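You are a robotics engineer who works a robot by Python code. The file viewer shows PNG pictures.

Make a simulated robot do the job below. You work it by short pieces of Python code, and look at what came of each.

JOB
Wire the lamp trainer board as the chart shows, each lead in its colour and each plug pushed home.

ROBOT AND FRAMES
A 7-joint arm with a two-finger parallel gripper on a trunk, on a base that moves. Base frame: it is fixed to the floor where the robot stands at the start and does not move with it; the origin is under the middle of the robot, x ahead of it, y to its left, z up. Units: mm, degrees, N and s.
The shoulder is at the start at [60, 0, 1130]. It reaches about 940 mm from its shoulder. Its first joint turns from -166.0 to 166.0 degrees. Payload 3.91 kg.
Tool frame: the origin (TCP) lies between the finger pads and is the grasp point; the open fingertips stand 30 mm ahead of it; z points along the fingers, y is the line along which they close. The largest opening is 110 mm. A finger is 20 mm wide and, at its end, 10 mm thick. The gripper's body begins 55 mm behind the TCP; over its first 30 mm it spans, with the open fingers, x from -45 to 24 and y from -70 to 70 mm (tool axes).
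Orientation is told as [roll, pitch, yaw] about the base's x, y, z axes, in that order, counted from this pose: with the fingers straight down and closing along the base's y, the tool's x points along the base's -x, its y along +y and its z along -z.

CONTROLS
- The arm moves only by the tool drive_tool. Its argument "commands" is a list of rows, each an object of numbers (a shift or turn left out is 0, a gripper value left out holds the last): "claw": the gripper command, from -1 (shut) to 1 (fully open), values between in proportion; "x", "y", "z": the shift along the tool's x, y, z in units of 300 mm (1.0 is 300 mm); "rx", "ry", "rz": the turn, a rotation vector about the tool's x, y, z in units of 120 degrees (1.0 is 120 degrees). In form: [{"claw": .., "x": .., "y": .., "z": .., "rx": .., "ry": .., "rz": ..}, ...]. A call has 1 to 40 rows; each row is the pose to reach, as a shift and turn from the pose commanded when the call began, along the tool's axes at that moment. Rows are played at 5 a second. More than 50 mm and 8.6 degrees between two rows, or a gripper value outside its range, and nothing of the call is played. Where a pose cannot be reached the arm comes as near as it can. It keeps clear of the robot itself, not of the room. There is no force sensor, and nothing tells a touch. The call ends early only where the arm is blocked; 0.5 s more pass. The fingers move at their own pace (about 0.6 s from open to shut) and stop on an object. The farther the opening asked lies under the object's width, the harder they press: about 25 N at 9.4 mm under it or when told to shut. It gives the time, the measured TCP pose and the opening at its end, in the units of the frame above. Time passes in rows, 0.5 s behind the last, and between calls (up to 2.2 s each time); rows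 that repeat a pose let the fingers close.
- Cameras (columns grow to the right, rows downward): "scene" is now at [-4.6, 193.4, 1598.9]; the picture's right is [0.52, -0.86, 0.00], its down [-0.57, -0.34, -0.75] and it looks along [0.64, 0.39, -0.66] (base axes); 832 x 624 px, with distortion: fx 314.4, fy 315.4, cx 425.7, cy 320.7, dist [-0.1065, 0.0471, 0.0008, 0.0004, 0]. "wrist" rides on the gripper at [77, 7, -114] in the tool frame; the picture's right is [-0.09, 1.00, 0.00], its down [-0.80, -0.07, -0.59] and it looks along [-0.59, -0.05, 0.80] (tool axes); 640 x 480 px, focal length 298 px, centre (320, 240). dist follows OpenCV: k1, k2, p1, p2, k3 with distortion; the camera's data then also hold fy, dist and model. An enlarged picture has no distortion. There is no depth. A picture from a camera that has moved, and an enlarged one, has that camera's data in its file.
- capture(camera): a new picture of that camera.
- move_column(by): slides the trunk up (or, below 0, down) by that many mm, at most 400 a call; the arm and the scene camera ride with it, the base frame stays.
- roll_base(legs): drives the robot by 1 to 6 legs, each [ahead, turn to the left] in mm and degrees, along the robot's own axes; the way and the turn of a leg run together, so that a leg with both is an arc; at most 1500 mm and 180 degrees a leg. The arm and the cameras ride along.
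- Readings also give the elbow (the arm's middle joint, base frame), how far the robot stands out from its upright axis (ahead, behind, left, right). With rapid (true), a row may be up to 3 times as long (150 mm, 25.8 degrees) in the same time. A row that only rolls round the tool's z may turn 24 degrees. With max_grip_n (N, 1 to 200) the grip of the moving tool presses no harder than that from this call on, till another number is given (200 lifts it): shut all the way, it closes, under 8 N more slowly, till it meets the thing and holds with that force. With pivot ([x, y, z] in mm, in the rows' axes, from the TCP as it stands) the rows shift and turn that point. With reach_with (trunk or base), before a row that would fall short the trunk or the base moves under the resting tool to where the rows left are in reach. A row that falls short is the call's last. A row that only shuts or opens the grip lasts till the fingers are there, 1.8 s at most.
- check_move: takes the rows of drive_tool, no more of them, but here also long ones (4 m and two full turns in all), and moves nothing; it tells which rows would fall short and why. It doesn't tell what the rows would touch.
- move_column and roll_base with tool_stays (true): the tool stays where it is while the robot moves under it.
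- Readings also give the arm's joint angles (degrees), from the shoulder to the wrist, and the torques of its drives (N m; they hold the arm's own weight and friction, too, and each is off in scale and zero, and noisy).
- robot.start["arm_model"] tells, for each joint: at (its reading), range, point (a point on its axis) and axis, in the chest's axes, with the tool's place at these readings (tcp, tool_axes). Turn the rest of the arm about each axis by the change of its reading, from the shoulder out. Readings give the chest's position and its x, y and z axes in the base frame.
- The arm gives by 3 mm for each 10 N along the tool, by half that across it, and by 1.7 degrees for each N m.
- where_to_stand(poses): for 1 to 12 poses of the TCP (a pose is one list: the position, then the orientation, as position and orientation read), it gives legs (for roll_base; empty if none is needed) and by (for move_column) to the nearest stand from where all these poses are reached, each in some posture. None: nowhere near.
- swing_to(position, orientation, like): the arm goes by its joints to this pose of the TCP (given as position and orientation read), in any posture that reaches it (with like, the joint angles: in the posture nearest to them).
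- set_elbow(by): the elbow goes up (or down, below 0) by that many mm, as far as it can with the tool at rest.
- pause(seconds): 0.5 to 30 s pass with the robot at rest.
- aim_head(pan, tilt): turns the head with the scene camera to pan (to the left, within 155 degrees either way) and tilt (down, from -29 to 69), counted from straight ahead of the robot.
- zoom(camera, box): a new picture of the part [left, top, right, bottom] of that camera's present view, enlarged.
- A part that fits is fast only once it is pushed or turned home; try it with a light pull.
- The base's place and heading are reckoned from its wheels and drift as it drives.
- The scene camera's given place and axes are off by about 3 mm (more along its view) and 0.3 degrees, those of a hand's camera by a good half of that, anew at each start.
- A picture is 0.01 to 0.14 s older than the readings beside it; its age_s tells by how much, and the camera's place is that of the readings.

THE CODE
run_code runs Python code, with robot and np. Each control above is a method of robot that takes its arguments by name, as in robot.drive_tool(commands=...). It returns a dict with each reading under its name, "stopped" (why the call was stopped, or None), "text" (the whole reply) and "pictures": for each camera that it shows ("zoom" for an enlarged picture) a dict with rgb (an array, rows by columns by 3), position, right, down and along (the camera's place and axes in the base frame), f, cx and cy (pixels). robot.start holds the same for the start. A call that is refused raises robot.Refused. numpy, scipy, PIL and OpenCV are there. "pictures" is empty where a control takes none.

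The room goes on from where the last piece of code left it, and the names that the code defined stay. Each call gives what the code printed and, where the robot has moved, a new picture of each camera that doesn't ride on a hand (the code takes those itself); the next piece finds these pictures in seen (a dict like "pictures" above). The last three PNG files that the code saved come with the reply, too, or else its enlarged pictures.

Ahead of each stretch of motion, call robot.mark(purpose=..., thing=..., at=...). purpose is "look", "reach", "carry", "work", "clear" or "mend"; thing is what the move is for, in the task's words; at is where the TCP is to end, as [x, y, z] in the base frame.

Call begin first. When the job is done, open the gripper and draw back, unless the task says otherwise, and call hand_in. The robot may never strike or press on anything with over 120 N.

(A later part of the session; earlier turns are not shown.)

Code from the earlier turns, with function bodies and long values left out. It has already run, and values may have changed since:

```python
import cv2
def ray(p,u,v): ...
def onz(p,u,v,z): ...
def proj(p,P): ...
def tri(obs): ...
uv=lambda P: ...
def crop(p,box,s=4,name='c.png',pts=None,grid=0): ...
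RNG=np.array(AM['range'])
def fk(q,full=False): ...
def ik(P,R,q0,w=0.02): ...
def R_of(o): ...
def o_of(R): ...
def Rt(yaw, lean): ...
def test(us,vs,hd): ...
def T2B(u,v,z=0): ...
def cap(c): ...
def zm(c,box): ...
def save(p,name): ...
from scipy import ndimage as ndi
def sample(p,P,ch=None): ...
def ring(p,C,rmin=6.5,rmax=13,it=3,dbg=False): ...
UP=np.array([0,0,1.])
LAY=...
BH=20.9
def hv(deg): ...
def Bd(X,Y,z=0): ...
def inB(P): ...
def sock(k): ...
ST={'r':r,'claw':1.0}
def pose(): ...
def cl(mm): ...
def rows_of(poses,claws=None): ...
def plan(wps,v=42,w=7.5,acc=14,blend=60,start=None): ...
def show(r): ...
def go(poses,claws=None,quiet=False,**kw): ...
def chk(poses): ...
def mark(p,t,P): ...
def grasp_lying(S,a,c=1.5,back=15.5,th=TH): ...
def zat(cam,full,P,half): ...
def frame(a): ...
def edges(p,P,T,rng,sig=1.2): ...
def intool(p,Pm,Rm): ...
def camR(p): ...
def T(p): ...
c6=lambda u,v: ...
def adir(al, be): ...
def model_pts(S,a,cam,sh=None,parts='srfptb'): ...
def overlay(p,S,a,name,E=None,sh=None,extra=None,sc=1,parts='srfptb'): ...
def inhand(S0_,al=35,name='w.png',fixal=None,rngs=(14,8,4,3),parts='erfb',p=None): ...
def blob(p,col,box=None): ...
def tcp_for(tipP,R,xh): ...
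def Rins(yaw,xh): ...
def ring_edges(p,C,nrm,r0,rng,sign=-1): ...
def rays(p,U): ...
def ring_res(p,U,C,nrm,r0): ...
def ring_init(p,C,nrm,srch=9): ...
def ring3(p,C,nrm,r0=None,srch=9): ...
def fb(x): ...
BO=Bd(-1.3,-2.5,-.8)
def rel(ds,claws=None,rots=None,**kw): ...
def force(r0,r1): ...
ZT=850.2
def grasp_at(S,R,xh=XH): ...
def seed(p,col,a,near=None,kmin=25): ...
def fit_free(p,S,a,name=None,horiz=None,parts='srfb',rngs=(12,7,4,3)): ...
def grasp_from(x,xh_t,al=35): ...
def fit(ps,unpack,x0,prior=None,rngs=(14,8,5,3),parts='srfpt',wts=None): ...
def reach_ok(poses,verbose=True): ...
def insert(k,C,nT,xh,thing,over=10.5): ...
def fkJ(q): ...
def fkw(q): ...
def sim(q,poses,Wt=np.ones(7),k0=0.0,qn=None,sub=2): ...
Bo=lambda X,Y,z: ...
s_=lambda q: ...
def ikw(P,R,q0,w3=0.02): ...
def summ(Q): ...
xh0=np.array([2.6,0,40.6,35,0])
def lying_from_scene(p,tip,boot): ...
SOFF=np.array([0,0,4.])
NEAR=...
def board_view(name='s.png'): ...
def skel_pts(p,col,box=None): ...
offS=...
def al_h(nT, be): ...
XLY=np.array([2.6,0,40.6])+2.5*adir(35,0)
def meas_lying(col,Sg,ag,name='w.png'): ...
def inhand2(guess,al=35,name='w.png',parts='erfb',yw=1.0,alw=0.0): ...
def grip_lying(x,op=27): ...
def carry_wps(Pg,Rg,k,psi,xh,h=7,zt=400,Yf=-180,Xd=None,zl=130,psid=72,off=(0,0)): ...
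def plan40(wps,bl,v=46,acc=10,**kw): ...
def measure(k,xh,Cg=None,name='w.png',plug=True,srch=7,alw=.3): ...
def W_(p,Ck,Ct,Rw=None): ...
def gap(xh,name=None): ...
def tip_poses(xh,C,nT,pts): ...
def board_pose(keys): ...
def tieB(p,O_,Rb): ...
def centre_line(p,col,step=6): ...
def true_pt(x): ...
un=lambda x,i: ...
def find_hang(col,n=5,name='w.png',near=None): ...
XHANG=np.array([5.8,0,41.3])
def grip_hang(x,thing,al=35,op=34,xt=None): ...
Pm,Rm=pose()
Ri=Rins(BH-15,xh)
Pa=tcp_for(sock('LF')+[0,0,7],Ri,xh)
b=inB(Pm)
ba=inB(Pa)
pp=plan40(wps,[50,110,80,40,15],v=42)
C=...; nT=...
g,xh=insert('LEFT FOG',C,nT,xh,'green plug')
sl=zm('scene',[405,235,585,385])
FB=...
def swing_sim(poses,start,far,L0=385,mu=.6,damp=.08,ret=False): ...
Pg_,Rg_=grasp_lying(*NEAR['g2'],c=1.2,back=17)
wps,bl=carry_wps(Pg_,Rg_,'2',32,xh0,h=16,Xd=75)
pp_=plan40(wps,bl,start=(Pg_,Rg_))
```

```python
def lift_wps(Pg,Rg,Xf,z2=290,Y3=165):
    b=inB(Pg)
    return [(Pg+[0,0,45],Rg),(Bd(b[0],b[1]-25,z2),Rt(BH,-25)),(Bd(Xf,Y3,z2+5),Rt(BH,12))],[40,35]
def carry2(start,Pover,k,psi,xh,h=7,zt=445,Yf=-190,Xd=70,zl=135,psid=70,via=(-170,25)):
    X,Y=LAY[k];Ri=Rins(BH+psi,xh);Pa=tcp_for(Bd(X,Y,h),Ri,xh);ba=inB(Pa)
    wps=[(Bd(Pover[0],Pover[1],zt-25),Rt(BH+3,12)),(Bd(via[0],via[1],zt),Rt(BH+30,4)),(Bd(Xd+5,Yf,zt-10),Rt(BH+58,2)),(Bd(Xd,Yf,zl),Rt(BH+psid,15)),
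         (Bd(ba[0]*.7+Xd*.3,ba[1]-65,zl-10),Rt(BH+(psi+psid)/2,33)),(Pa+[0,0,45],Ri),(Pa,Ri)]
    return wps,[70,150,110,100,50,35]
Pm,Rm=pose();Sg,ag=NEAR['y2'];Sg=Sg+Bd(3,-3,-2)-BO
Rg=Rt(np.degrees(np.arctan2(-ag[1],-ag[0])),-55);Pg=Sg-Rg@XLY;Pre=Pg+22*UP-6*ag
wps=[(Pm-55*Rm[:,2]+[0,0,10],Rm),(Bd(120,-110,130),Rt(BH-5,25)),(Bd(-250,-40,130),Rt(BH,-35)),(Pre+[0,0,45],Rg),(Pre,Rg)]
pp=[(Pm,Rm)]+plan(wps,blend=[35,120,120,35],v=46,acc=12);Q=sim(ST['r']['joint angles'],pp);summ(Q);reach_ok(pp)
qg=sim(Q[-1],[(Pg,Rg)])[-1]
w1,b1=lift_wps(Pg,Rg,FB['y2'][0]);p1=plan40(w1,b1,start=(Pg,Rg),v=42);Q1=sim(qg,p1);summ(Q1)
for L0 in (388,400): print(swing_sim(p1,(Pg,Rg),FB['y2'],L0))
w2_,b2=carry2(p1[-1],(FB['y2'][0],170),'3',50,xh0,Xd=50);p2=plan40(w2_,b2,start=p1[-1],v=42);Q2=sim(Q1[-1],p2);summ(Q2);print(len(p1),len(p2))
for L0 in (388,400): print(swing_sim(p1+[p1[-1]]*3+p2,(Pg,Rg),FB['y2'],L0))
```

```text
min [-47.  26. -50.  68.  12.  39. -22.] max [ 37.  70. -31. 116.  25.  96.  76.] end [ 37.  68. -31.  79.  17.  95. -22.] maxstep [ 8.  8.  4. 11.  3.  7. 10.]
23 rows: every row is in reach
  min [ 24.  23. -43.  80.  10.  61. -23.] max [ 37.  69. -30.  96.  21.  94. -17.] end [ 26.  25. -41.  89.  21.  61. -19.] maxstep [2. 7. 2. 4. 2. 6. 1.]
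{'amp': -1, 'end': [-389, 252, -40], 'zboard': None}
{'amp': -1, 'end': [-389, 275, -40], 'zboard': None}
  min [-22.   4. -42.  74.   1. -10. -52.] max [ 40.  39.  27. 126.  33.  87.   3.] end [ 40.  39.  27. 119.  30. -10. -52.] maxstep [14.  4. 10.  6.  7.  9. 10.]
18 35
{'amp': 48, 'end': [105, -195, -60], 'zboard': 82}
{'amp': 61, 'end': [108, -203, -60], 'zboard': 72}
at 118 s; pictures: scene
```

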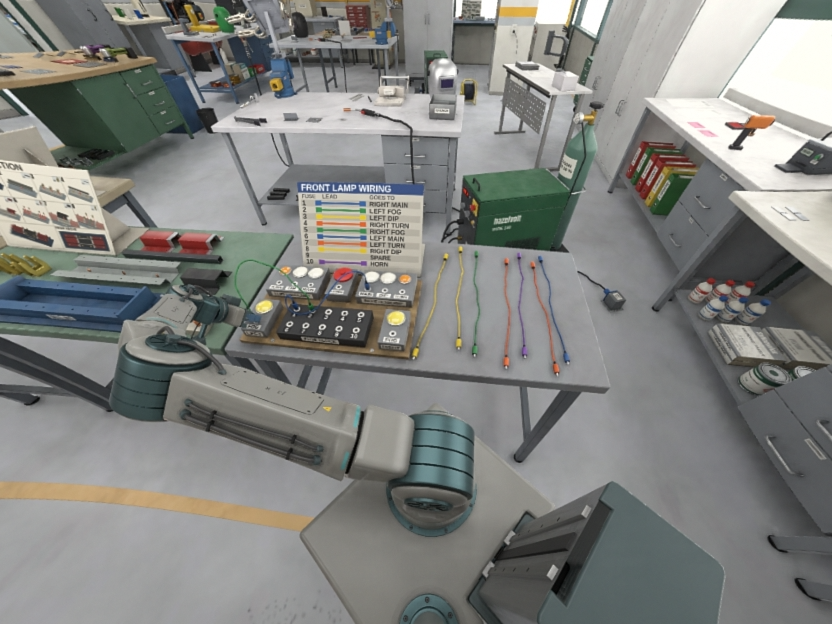

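```python
def go_marked(pp,claws,n,m1,m2):
    mark(*m1);go(pp[:n],claws[:n],quiet=True);mark(*m2);return go(pp[n:],claws[n:])
def leave_and(wps,bl,thing_left,thing_next,Pend,op=27,v=46,back=55):
    Pm,Rm=pose();Pb=Pm-back*Rm[:,2]+[0,0,10]
    p0=[(Pm,Rm)]+plan([(Pb,Rm)],v=30,acc=16)
    p1=plan40(wps,bl,v=v,acc=12,start=(Pb,Rm));summ(sim(ST['r']['joint angles'],p0+p1))
    if not reach_ok(p0+p1): return False
    go_marked(p0+p1,[cl(28)]*len(p0)+[cl(op)]*len(p1),len(p0),('clear',thing_left,Pb),('reach',thing_next,Pend));return True
if leave_and(wps[1:],[120,120,35],'green plug in LEFT FOG','yellow lead, first plug',Pg):
    x,nT=meas_lying('yellow',Sg,ag);sb=zm('scene',[215,235,425,385]);save(sb,'s.png')
```

```text
min [-46.  26. -51.  68.  12.  39. -22.] max [ 37.  70. -31. 116.  25.  96.  76.] end [ 37.  68. -31.  79.  17.  95. -22.] maxstep [ 9.  7.  4.  9.  3.  7. 10.]
25 rows: every row is in reach
t 124.5 P [482.4, 475.0, 899.8] B [-396.05   47.08    3.1 ] o [0.0, 55.1, 22.2] open 27.6 q [38.2, 67.5, -30.0, 78.6, 15.9, 95.3, -21.3] tq [-0.33, -19.97, -4.72, -2.45, -0.36, 0.97, -0.08] stopped None
   err [ 2.36 -1.51  1.44]
plug [-12.93   3.93  60.83  34.84  -0.28] dR 0.01 (0.24, 0.97) world [-393.08    4.52  -42.31] vs guess [ 1.64  2.34 -0.81]
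at 125 s; pictures: scene, w.png, s.png
```

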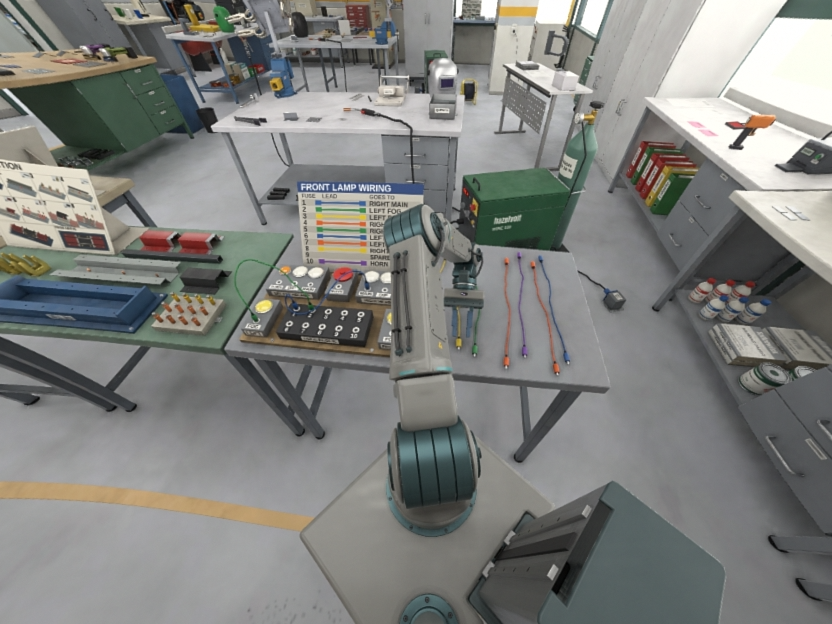

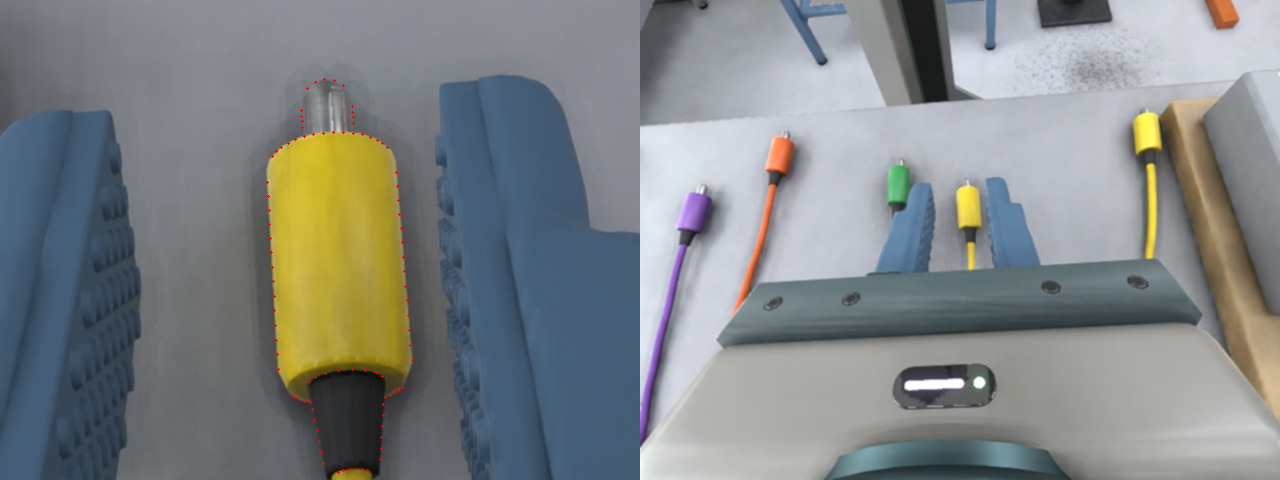

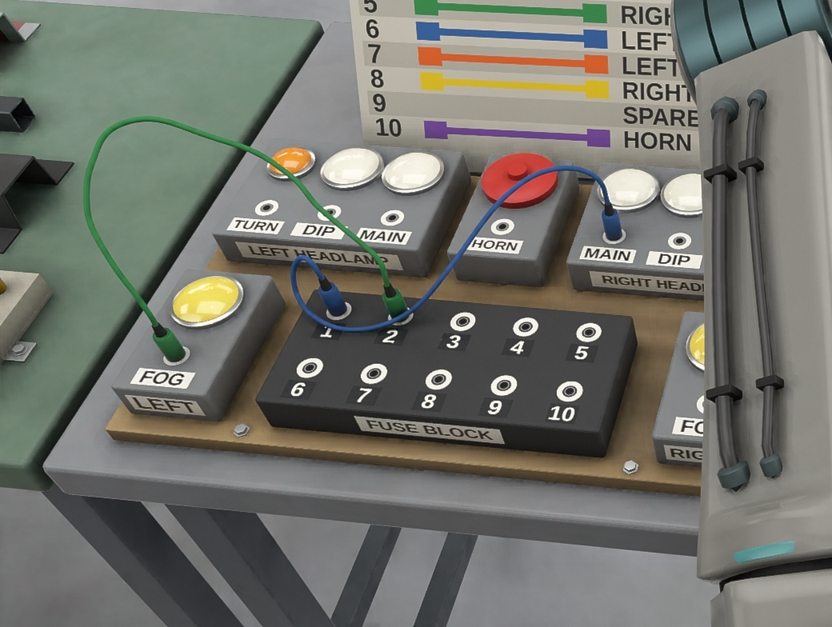

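```python
xh=grip_lying(x)
Pm,Rm=pose()
if ST['q'][1]>.7 and 11.5<ST['r']['opening']<13.5:
    w1,b1=lift_wps(Pm,Rm,FB['y2'][0],z2=295,Y3=175);p1=plan40(w1,b1,v=42)
    mark('carry','yellow lead, first plug to fuse 3',sock('3')+[0,0,50])
    if reach_ok(p1): go(p1)
    Wf=cap('wrist');save(Wf,'w2.png');sl2=zm('scene',[405,235,585,385]);save(sl2,'s.png')
```

```text
t 126.1 P [476.2, 477.5, 875.9] B [-391.5    42.18  -20.8 ] o [0.0, 55.3, 22.3] open 12.5 q [37.3, 70.2, -30.4, 78.6, 17.8, 93.3, -21.6] tq [0.25, -19.32, -4.86, -2.55, -0.37, 0.99, -0.12] stopped None
   err [0.17 0.66 0.41]
in hand [ 3.9  -0.01 42.87 35.22  0.24] (0.23, 0.98) finger clearance 5.5 axis at fingertip x=-1.9
18 rows: every row is in reach
t 130.2 P [595.5, 532.0, 1197.9] B [-383.15  173.08  301.2 ] o [-0.1, -12.1, 21.1] open 12.5 q [27.3, 25.3, -39.5, 86.7, 20.2, 62.3, -17.7] tq [0.31, -14.01, -3.02, -5.25, 0.15, -0.33, -0.12] stopped None
   err [-2.32  0.7   1.2 ]
at 131 s; pictures: scene, w.png, w2.png, s.png
```

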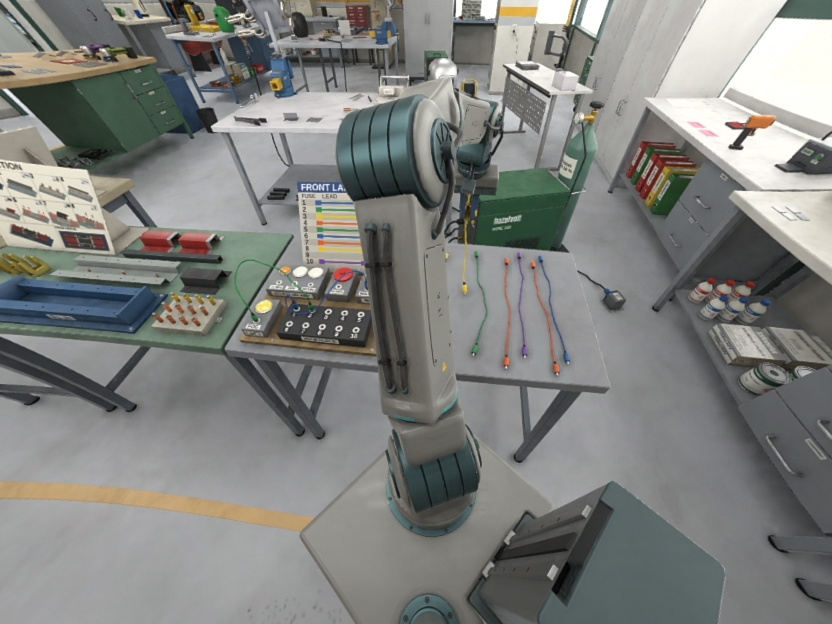

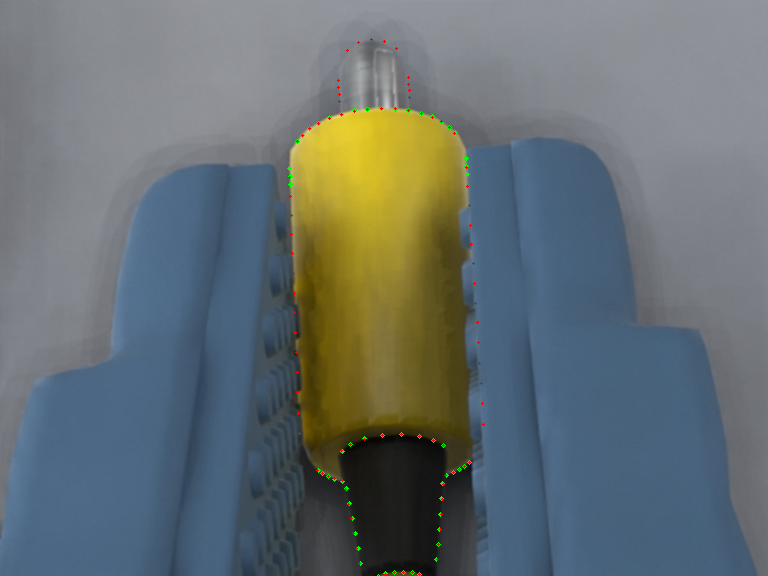

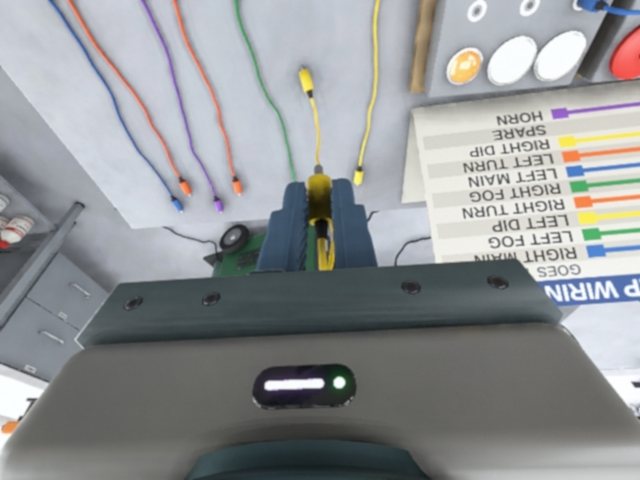

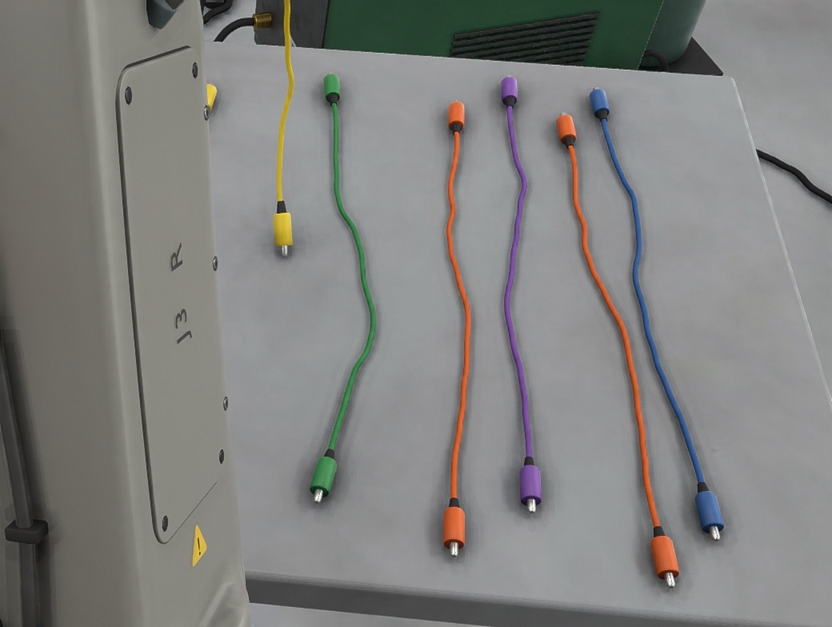

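```python
def carry2(Pover,k,psi,xh,h=7,zt=425,Yf=-195,Xd=85,zl=140,psid=68,via=(-170,25),ln=(-4,8)):
    X,Y=LAY[k];Ri=Rins(BH+psi,xh);Pa=tcp_for(Bd(X,Y,h),Ri,xh);ba=inB(Pa)
    wps=[(Bd(Pover[0],Pover[1],zt-25),Rt(BH+3,10)),(Bd(via[0],via[1],zt),Rt(BH+30,2)),(Bd(Xd+5,Yf,zt-10),Rt(BH+58,ln[0])),(Bd(Xd,Yf,zl),Rt(BH+psid,ln[1])),
         (Bd(ba[0]*.7+Xd*.3,ba[1]-65,zl-15),Rt(BH+(psi+psid)/2,31)),(Pa+[0,0,45],Ri),(Pa,Ri)]
    return wps,[70,150,110,100,50,35]
wps,bl=carry2((-392,158),'3',60,xh,Xd=70);pp=plan40(wps,bl,v=42,acc=9);Q=sim(ST['r']['joint angles'],pp);summ(Q);print(np.round(Q[::2]))
reach_ok(pp)
```

```text
min [-22.   7. -40.  78.   2.  -5. -62.] max [ 48.  41.  33. 122.  30.  89.   4.] end [ 48.  41.  33. 118.  27.  -5. -62.] maxstep [15.  5. 11.  6.  7.  9. 13.]
[[ 28.  25. -40.  86.  20.  63. -18.]
 [ 28.  24. -40.  82.  19.  69. -18.]
 [ 26.  21. -40.  78.  16.  77. -18.]
 [ 18.  15. -38.  81.  11.  80. -16.]
 [ 10.  11. -34.  84.   7.  83. -13.]
 [  2.   8. -30.  86.   4.  85.  -9.]
 [ -5.   7. -24.  87.   3.  87.  -5.]
 [-11.   7. -19.  86.   2.  88.  -0.]
 [-17.  10. -15.  83.   2.  89.   3.]
 [-20.  12. -12.  85.   3.  85.   4.]
 [-22.  13. -10.  94.   3.  72.   2.]
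 [-21.  15. -10. 106.   3.  55.  -2.]
 [-19.  18.  -9. 115.   6.  39.  -8.]
 [ -8.  20.  -6. 120.  12.  24. -21.]
 [ 17.  22.  10. 122.  26.  12. -45.]
 [ 41.  31.  28. 119.  30.   3. -59.]
 [ 47.  38.  33. 118.  28.  -3. -62.]
 [ 48.  41.  33. 118.  27.  -5. -62.]]
35 rows: every row is in reach
at 131 s; pictures: scene
```

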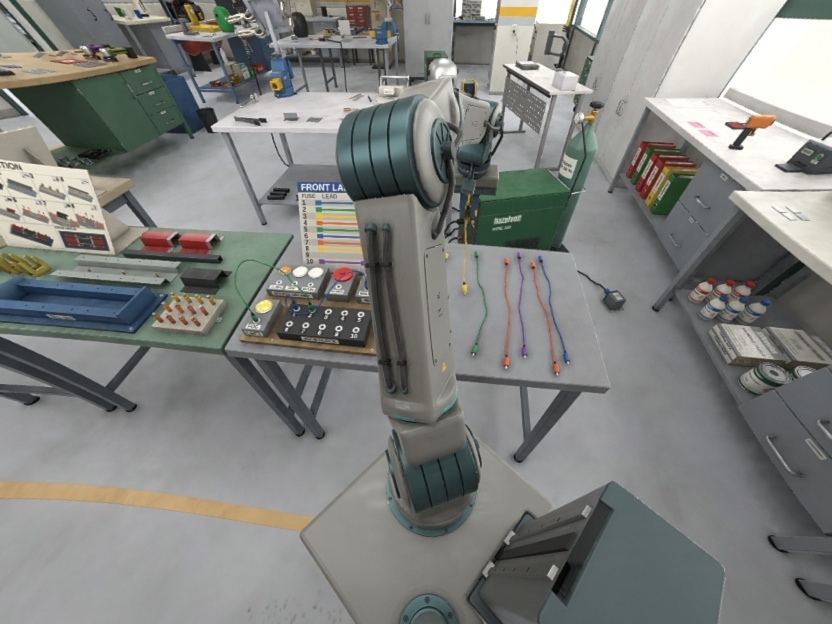

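```python
mark('carry','yellow lead, first plug to fuse 3',pp[-1][0])
go(pp);C,nT,xh=measure('3',xh);sb=zm('scene',[215,235,425,435]);save(sb,'s.png')
```

```text
t 138.1 P [349.3, 828.6, 949.7] B [-18.23  48.88  53.  ] o [-0.4, -35.3, 81.3] open 12.5 q [47.6, 41.3, 33.3, 117.8, 25.6, -5.2, -60.9] tq [-0.01, -15.18, 3.71, -3.33, -0.06, -0.32, -0.08] stopped None
   err [ 1.46  0.92 -1.04]
in hand [ 4.06 -0.03 42.72 35.76  0.25] (0.44, 0.91) finger clearance 5.4 axis at fingertip x=-1.8
ring [12.74 -0.27 54.36] (84, 0.058) board [-0.28  1.72  1.28] | tip height 4.73  off fwd -0.28 side -0.30 | tilt -0.5 -0.0
at 141 s; pictures: scene, w.png, s.png
```

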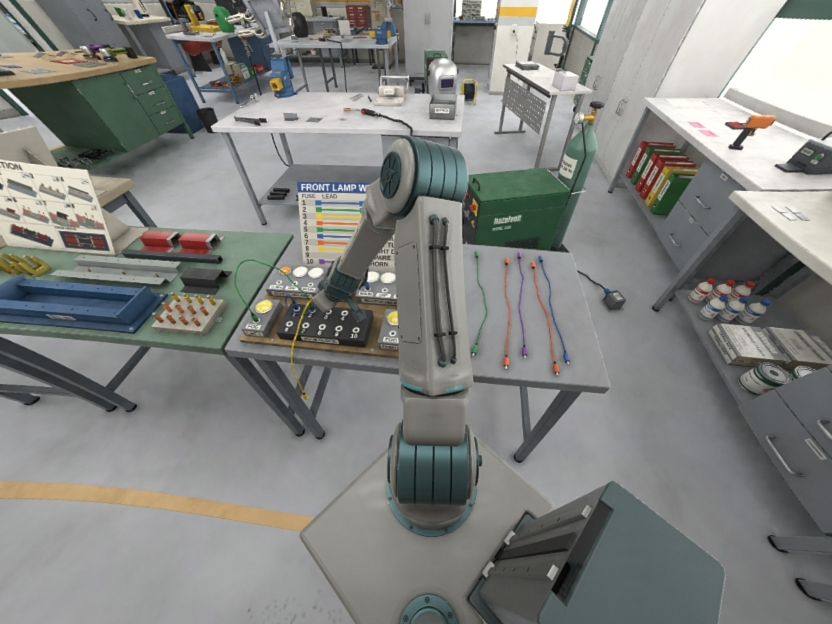

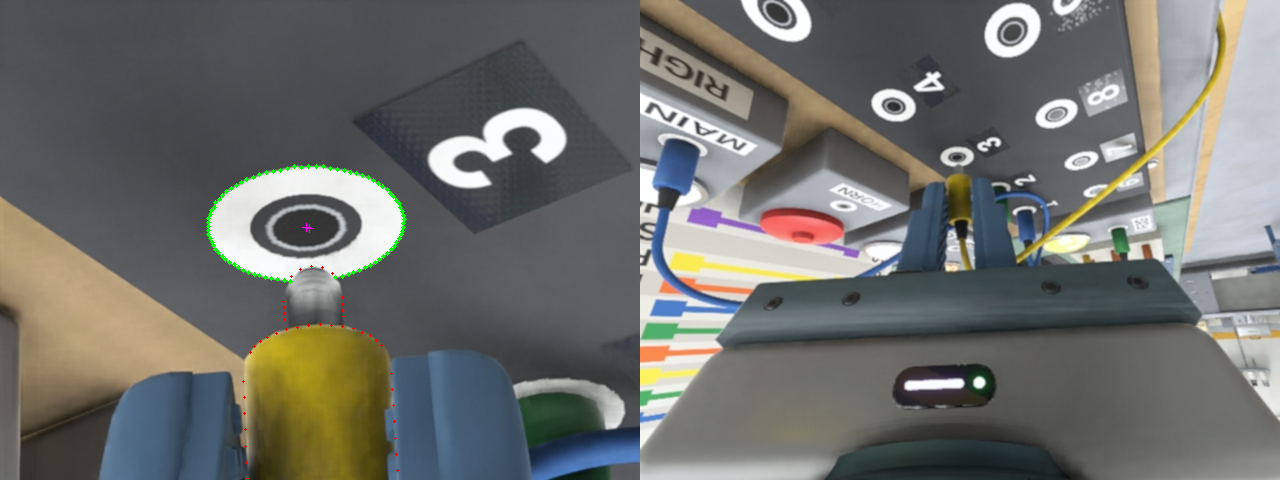

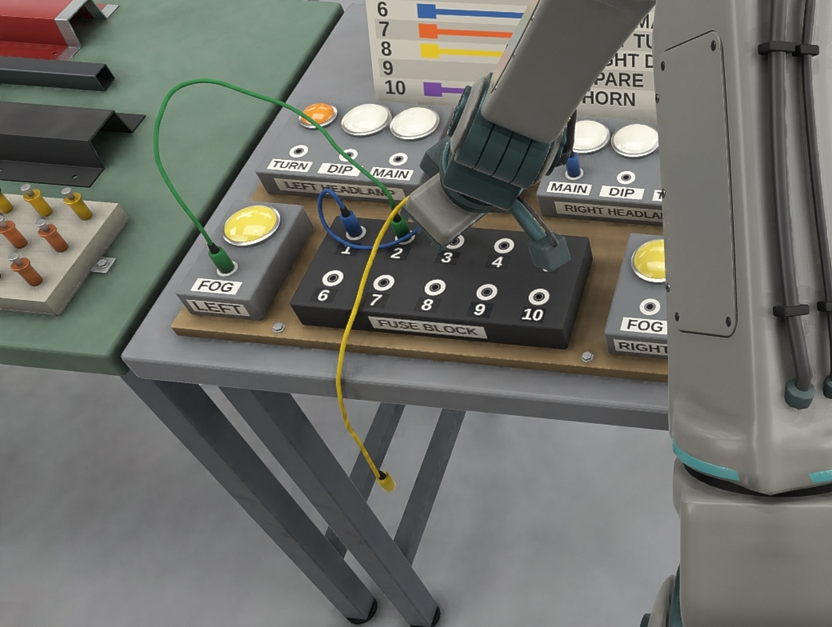

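```python
g,xh=insert('fuse 3',C,nT,xh,'yellow plug')
def hang_from_scene(col,Xg):
    S=cap('scene');Sc=dict(S,position=S['position']-offS);Pg_=Bd(Xg,-98,-245)
    p=zat('scene',Sc,Pg_,54);p=dict(p,position=p['position']-offS)
    m=blob(p,col).astype(np.uint8);m=cv2.morphologyEx(m,cv2.MORPH_OPEN,cv2.getStructuringElement(cv2.MORPH_ELLIPSE,(15,15)))
    n_,lab,stt,cen=cv2.connectedComponentsWithStats(m);save(p,'s.png')
    if n_<2: print('not seen');return None
    j=1+np.argmin(np.linalg.norm(cen[1:]-proj(p,Pg_)[0],axis=1));o_,d_=ray(p,*cen[j]);t=(-97-inB(o_)[1])/(d_@hv(BH));P=o_+t*d_-[0,0,13]
    print('hanging shoulder',inB(P),stt[j]);return P
Sh=hang_from_scene('yellow',40)
```

```text
t 142.8 P [349.5, 827.3, 936.1] B [-19.52  48.61  39.4 ] o [-0.5, -35.7, 81.3] open 12.5 q [48.4, 43.6, 34.1, 118.0, 24.1, -7.5, -60.9] tq [-0.93, -14.72, 4.42, -2.06, 0.03, 0.28, -0.01] stopped None
   err [-0.06 -0.97  1.2 ]
force [ 2.44  1.03 -0.3 ]
in hand [ 3.77 -0.   43.13 36.31  0.4 ] (0.5, 0.86) finger clearance 5.4 axis at fingertip x=-2.5
gap 0.14 [0.14] tilt -0.8
hanging shoulder [  80.69  -97.   -264.47] [323 285  34  34 785]
at 143 s; pictures: scene, w.png, s.png
```

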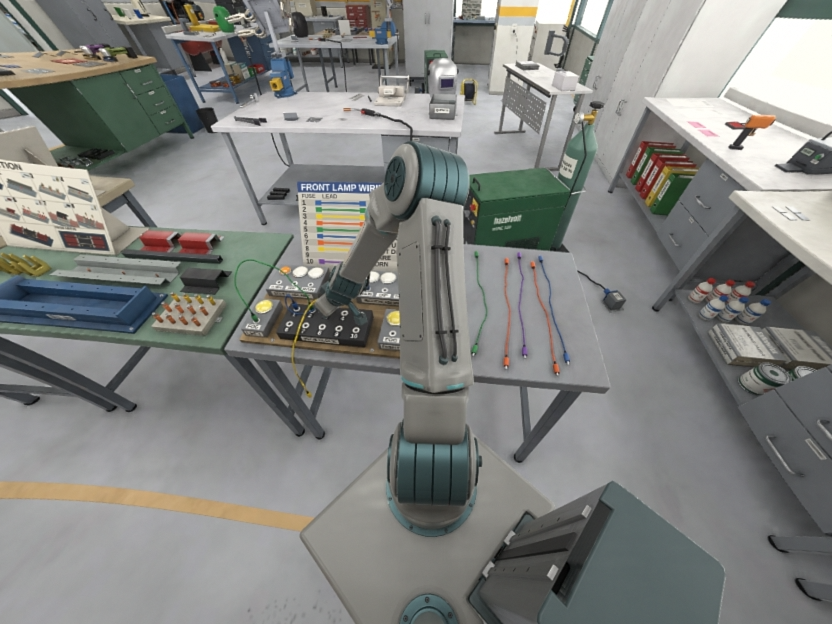

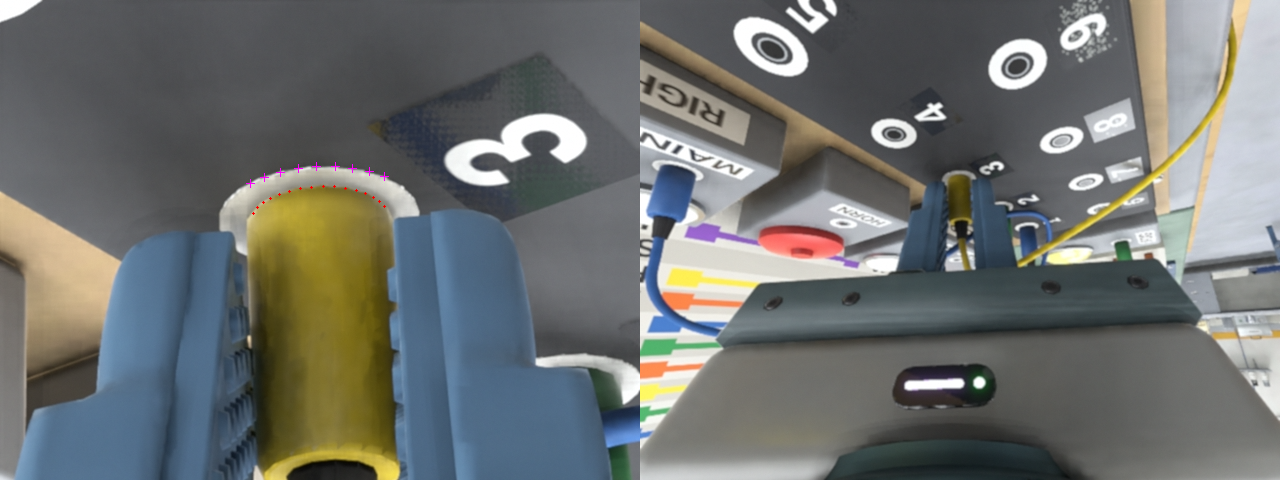

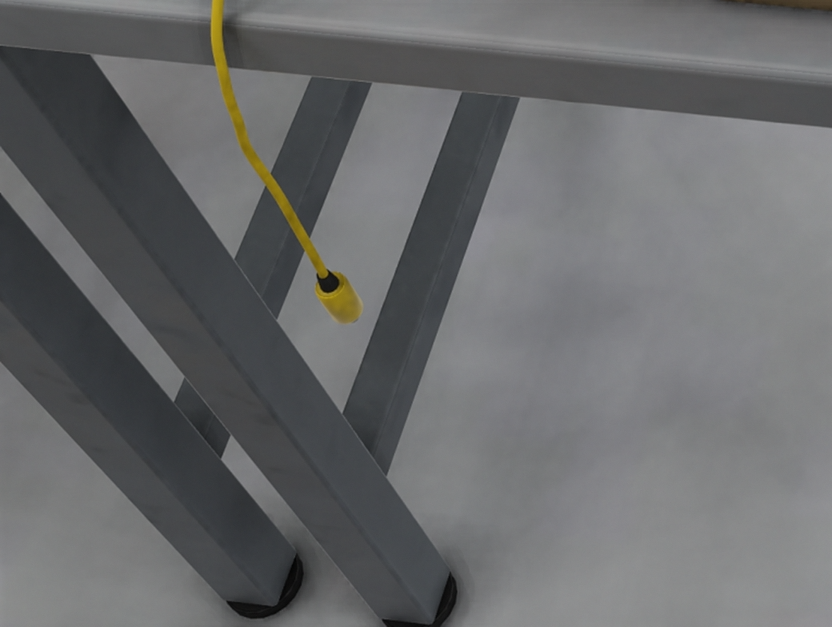

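```python
def to_hang(Sh,psi,thing_left,thing_next,via=None):
    Pm,Rm=pose();Rh=Rt(BH+psi,35);Ph=Sh-Rh@XHANG;Pre=Ph-42*Rh[:,2]-12*hv(BH+psi);bp=inB(Pre);bm=inB(Pm);psi0=o_of(Rm)[2]-BH
    wps=[(Bd(bm[0]-35 if via is None else via,-70,125),Rt(BH+psi0*.75+psi*.25,33)),(Bd(bp[0]*.6+bm[0]*.4-15,-195,50),Rt(BH+psi0*.35+psi*.65,30)),(Bd(bp[0],bp[1]-30,bp[2]+60),Rh),(Pre,Rh)]
    return wps,[60,100,40],Ph
for psi in(-35,-20,0):
    wps,bl,Ph=to_hang(Sh,psi,0,0);Pm,Rm=pose();Pb=Pm-55*Rm[:,2]+[0,0,10]
    p_=plan([(Pb,Rm)])+plan(wps,blend=bl,start=(Pb,Rm),v=46,acc=12);Q=sim(ST['r']['joint angles'],p_);summ(Q);print(inB(fkw(Q[-1])[2][3]),inB(fkw(Q[-1])[2][5]));reach_ok(p_)
```

```text
min [-11.  18.  17.  79.  24. -59. -61.] max [ 54.  79.  38. 138. 115.  -2. -21.] end [-11.  79.  17.  79. 114. -58. -22.] maxstep [12.  7.  7.  9. 15.  7.  5.]
[ -10.8  -224.84  270.76] [ 179.69 -238.38  -24.97]
24 rows: every row is in reach
  min [-10.  18.  18.  89.  24. -55. -61.] max [ 54.  76.  38. 138. 101.  -2. -20.] end [-10.  76.  18.  89.  99. -53. -20.] maxstep [13.  8.  7.  8. 15.  8.  6.]
[ -15.16 -220.89  288.83] [ 139.72 -259.19  -24.97]
22 rows: every row is in reach
  min [ -6.  19.  20. 102.  24. -53. -61.] max [ 54.  74.  38. 139.  79.  -2. -16.] end [ -5.  74.  20. 102.  75. -51. -16.] maxstep [12.  8.  6.  7. 13.  8.  6.]
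[ -30.12 -197.26  301.25] [  80.69 -269.59  -24.97]
21 rows: every row is in reach
at 143 s; pictures: scene
```

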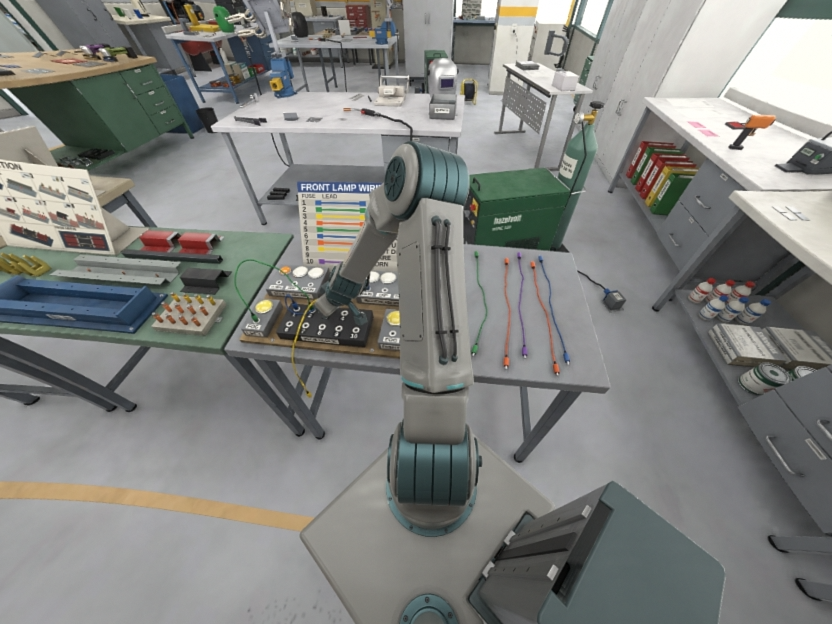

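```python
wps,bl,Ph=to_hang(Sh,-25,0,0)
if leave_and(wps,bl,'yellow plug in fuse 3','yellow lead, second plug',Ph,op=34):
    out=find_hang('yellow',5);sb=zm('scene',[215,235,425,435]);save(sb,'s.png')
```

```text
min [-11.  18.  17.  86.  24. -56. -61.] max [ 54.  77.  38. 138. 106.  -2. -20.] end [-10.  77.  17.  86. 104. -54. -21.] maxstep [13.  8.  7.  9. 15.  8.  6.]
22 rows: every row is in reach
t 148.3 P [123.5, 873.6, 707.6] B [ 104.36 -146.01 -189.1 ] o [-0.2, -35.1, -4.0] open 33.6 q [-10.1, 76.5, 17.2, 86.3, 104.9, -54.4, -21.6] tq [0.14, -19.77, 2.33, -1.85, -0.21, -0.67, -0.06] stopped None
   err [0.66 0.69 3.81]
[-9.2  -5.62 84.96 35.57  0.75] (0.24, 1.0) [  75.26  -97.37 -253.3 ]
[-9.22 -5.62 84.98 35.54  0.75] (0.24, 1.0) [  75.25  -97.35 -253.31]
[-9.19 -5.62 84.93 35.56  0.75] (0.24, 1.0) [  75.27  -97.39 -253.29]
[-9.21 -5.62 84.96 35.53  0.75] (0.24, 1.0) [  75.26  -97.36 -253.3 ]
[-9.21 -5.62 84.95 35.51  0.74] (0.24, 1.0) [  75.26  -97.37 -253.29]
vertical would be 35.04056517797142
at 148 s; pictures: scene, w.png, s.png
```

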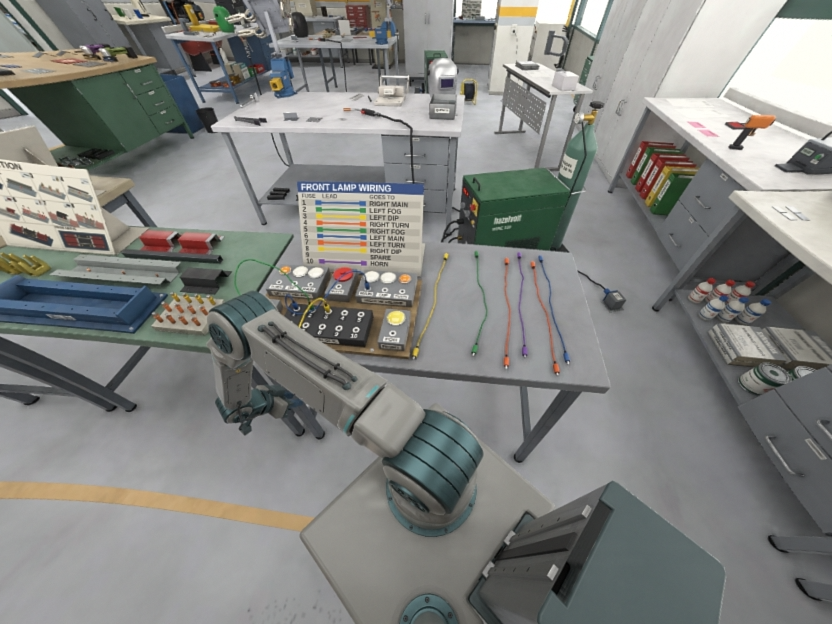

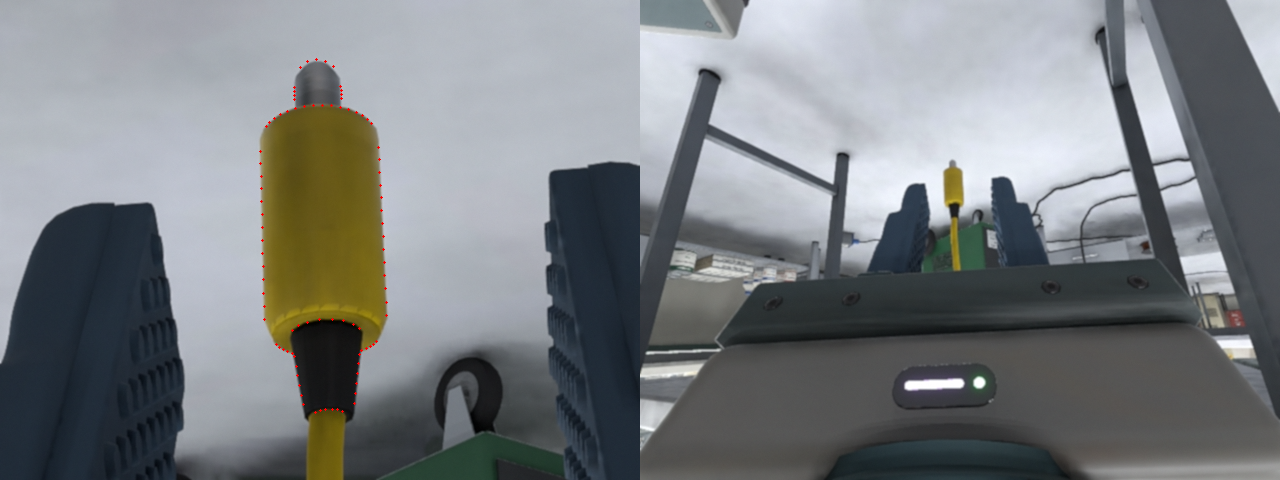

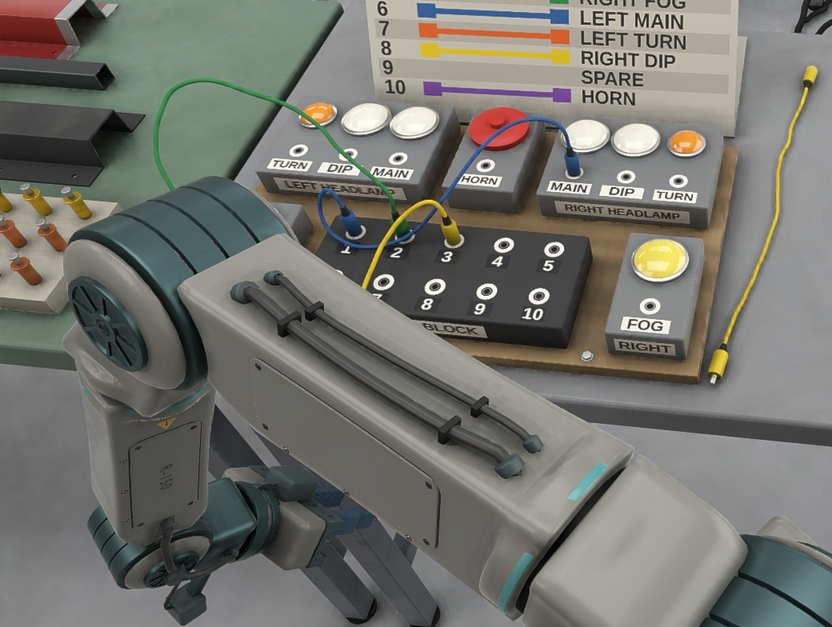

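```python
XH30=np.array([5.0,0,41.2])
xh=grip_hang(out[-1],'yellow lead, second plug',al=30,xt=XH30)
Pm,Rm=pose();Ri=Rins(BH+85,xh);Pa=tcp_for(sock('LD')+[0,0,7],Ri,xh);b=inB(Pm);ba=inB(Pa)
wps=[(Bd(b[0]+5,-180,b[2]+70),Rm),(Bd(10,-160,130),Rt(BH+5,25)),(Bd(-50,35,235),Rt(BH+50,28)),(Bd(10,160,235),Rt(BH+80,30)),(Bd(ba[0],ba[1]+5,150),Ri),(Pa,Ri)]
pp=plan40(wps,[50,110,80,70,60],v=42);summ(sim(ST['r']['joint angles'],pp));reach_ok(pp)
```

```text
6 rows: every row is in reach
t 150.3 P [162.2, 863.0, 680.1] B [  80.65 -113.63 -216.6 ] o [0.5, -29.3, -4.4] open 12.7 q [-4.5, 77.6, 16.1, 88.1, 101.0, -46.0, -21.7] tq [-0.23, -19.22, 2.25, -1.67, -0.17, -0.58, -0.06] stopped None
   err [-1.13 -1.53 -1.6 ]
in hand [ 3.53 -0.04 40.78 29.29  0.34] (0.49, 0.88) finger clearance 4.5 axis at fingertip x=0.3
  min [  -7.   15.   16.   61.   89.  -74. -172.] max [ 72.  95. 102. 128. 146. -25. -18.] end [  46.   95.   99.   62.   89.  -68. -172.] maxstep [10. 12.  8.  8.  9. 10. 19.]
31 rows: would fall short: row 22, 23, 24, 25, 26, 27, 28, 29, 30, 31 (row 22: joint 7 at its end (1 is at the shoulder); short by 16.0 mm and 3.0 degrees; another posture of the arm reaches the last pose; with reach_with the robot looks for a place from which the rows are in reach)
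at 150 s; pictures: scene, w.png
```

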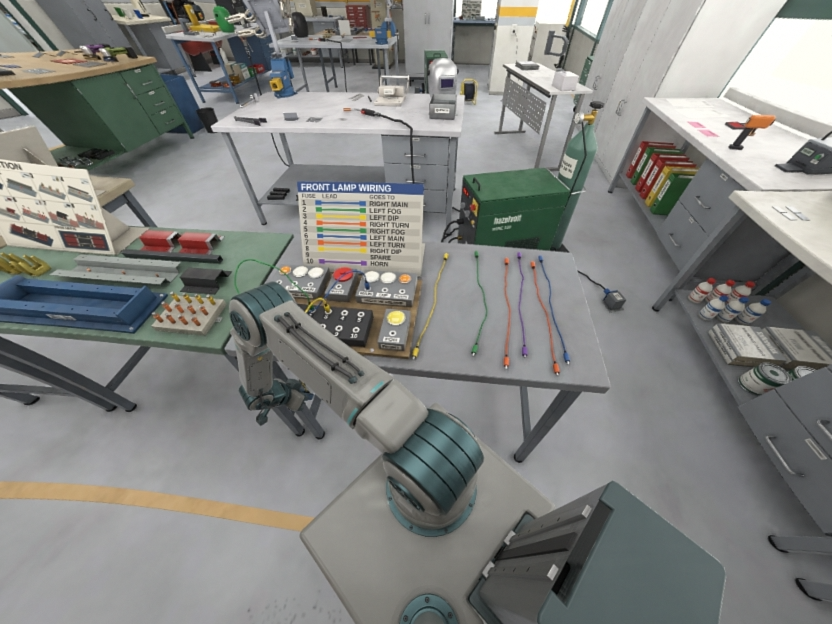

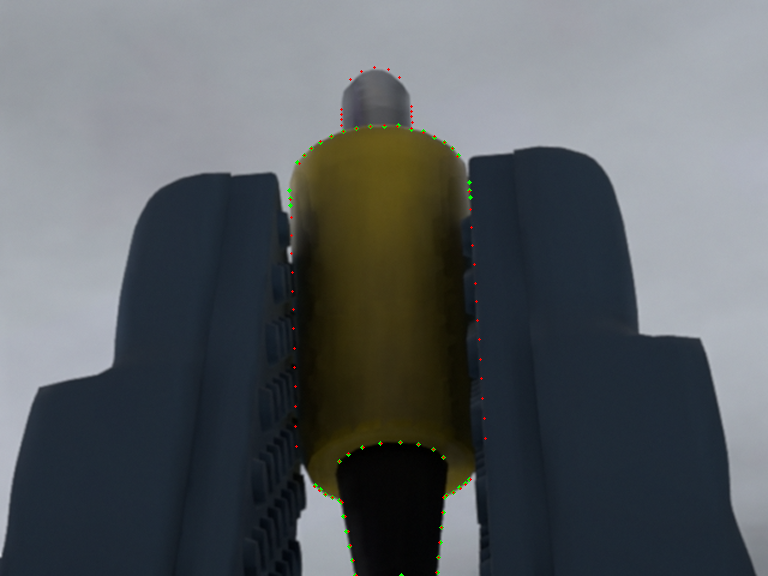

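```python
import itertools
def score(q0,pp):
    Q=sim(q0,pp);p,R,_=fkw(Q[-1]);err=np.linalg.norm(p-pp[-1][0])
    mar=np.minimum(Q-RNG[:,0],RNG[:,1]-Q).min();step=np.abs(np.diff(np.vstack([q0,Q]),axis=0))
    return (step.sum()/10+step.max()*2+max(0,8-mar)*20+err*20+max(0,10-Q[:,1].min())*5),Q
def search(fn,grid,bl,v=42,top=4):
    q0=np.array(ST['r']['joint angles']);res=[]
    for prm in itertools.product(*grid):
        pp=plan40(fn(*prm),bl,v=v);s,Q=score(q0,pp);res.append((s,prm,pp,Q))
    res.sort(key=lambda r_:r_[0])
    for s,prm,pp,Q in res[:top]: print(round(s),prm,len(pp),end='');summ(Q)
    return res
def fn(h1,X2,h2,l2,h3,l3):
    return [(Bd(b[0]+5,-180,b[2]+70),Rt(BH+h1,30)),(Bd(X2,-160,130),Rt(BH+h2,l2)),(Bd(-45,35,235),Rt(BH+h3,l3)),(Bd(10,160,235),Rt(BH+75,30)),(Bd(ba[0],ba[1]+5,150),Ri),(Pa,Ri)]
res=search(fn,[(-20,0),(10,40),(35,55,70),(15,30),(45,65),(20,30)],[50,110,80,70,60])
```

```text
72 (0, 10, 70, 30, 65, 20) 33  min [-10.  13.   4.  61.  17. -46. -64.] max [ 30.  77.  18. 137. 100.  48. -20.] end [ 22.  61.  11.  62.  19.  40. -64.] maxstep [4. 5. 4. 8. 6. 8. 5.]
72 (0, 40, 70, 30, 65, 30) 33  min [-11.  13.   4.  61.  24. -46. -67.] max [ 28.  77.  16. 133. 100.  48. -20.] end [ 20.  61.   7.  62.  24.  41. -67.] maxstep [ 4.  6.  2. 10.  5.  6.  4.]
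72 (0, 40, 70, 30, 65, 20) 33  min [-11.  14. -12.  61.  25. -46. -72.] max [ 20.  77.  16. 133. 100.  50. -20.] end [ 16.  60.  -1.  62.  35.  43. -72.] maxstep [4. 5. 6. 8. 5. 8. 5.]
73 (-20, 40, 70, 30, 65, 30) 35  min [ -9.  13.  -8.  61.  34. -48. -72.] max [ 20.  77.  19. 133. 101.  50. -19.] end [ 16.  60.  -2.  62.  35.  43. -72.] maxstep [2. 6. 5. 9. 4. 7. 5.]
at 150 s; pictures: none, as the robot has not moved
```

```python
pp=res[1][2];mark('carry','yellow lead, second plug to LEFT DIP',Pa)
if reach_ok(pp):
    go(pp);C,nT,xh=measure('LD',xh,alw=.1);sb=zm('scene',[215,215,425,385]);save(sb,'s.png')
```

```text
33 rows: every row is in reach
t 157.2 P [402.3, 1008.8, 952.3] B [131.2  162.68  55.6 ] o [-0.9, -29.1, 106.0] open 12.7 q [21.2, 60.1, 8.8, 62.8, 22.2, 39.7, -65.4] tq [0.49, -22.36, 1.64, -4.96, 0.36, -0.35, -0.08] stopped None
   err [ 0.82 -1.84  1.53]
in hand [ 3.46 -0.06 40.81 29.24  0.43] (0.41, 0.91) finger clearance 4.5 axis at fingertip x=0.2
ring [ 9.63  1.18 57.12] (82, 0.038) board [ 0.53 -0.24  1.  ] | tip height 7.49  off fwd 2.58 side 1.07 | tilt -0.1 -0.2
at 157 s; pictures: scene, w.png, s.png
```

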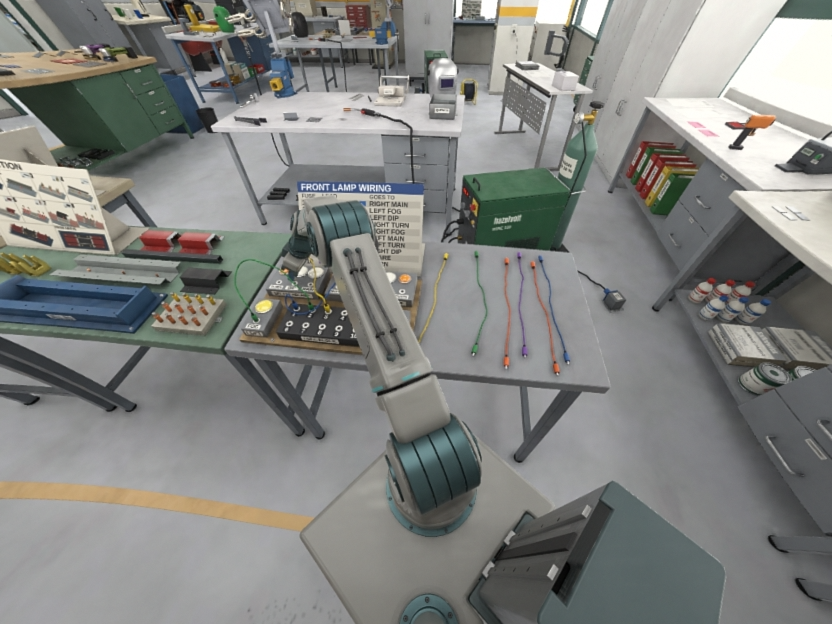

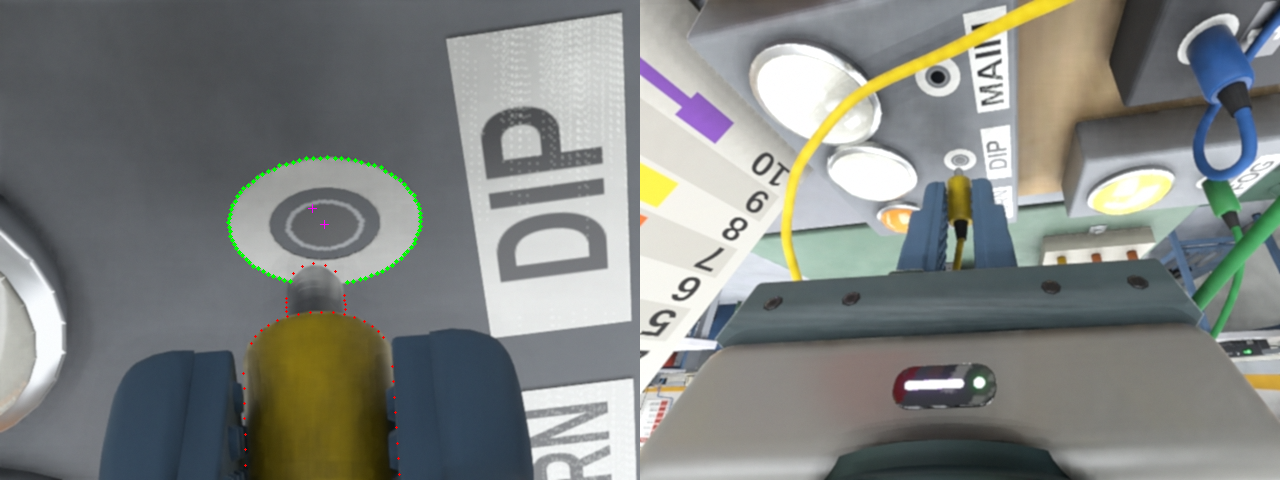

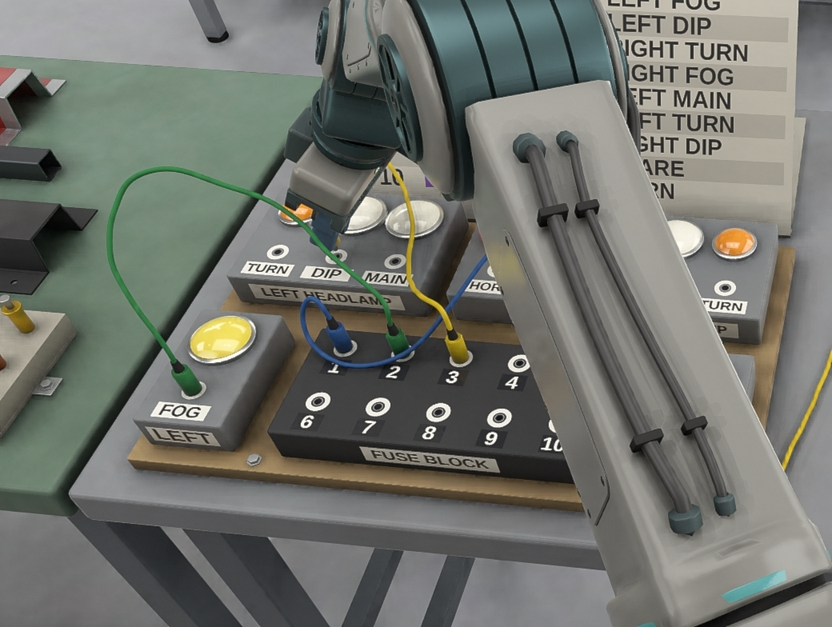

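```python
g,xh=insert('LEFT DIP',C,nT,xh,'yellow plug')
sl=zm('scene',[405,235,585,385]);save(sl,'s.png')
```

```text
t 159.2 P [400.8, 1010.0, 935.0] B [132.86 161.71  38.3 ] o [-0.2, -29.5, 106.1] open 12.7 q [21.6, 62.2, 9.7, 61.8, 22.2, 39.1, -66.3] tq [-0.78, -21.43, 1.25, -5.25, 0.22, -0.43, -0.07] stopped None
   err [ 0.19 -0.98  0.26]
force [-0.29 -2.65  2.06]
in hand [ 3.96 -0.03 40.36 31.54  0.44] (0.4, 0.98) finger clearance 4.0 axis at fingertip x=0.6
gap 0.20 [0.2] tilt -2.0
at 159 s; pictures: scene, w.png, s.png
```

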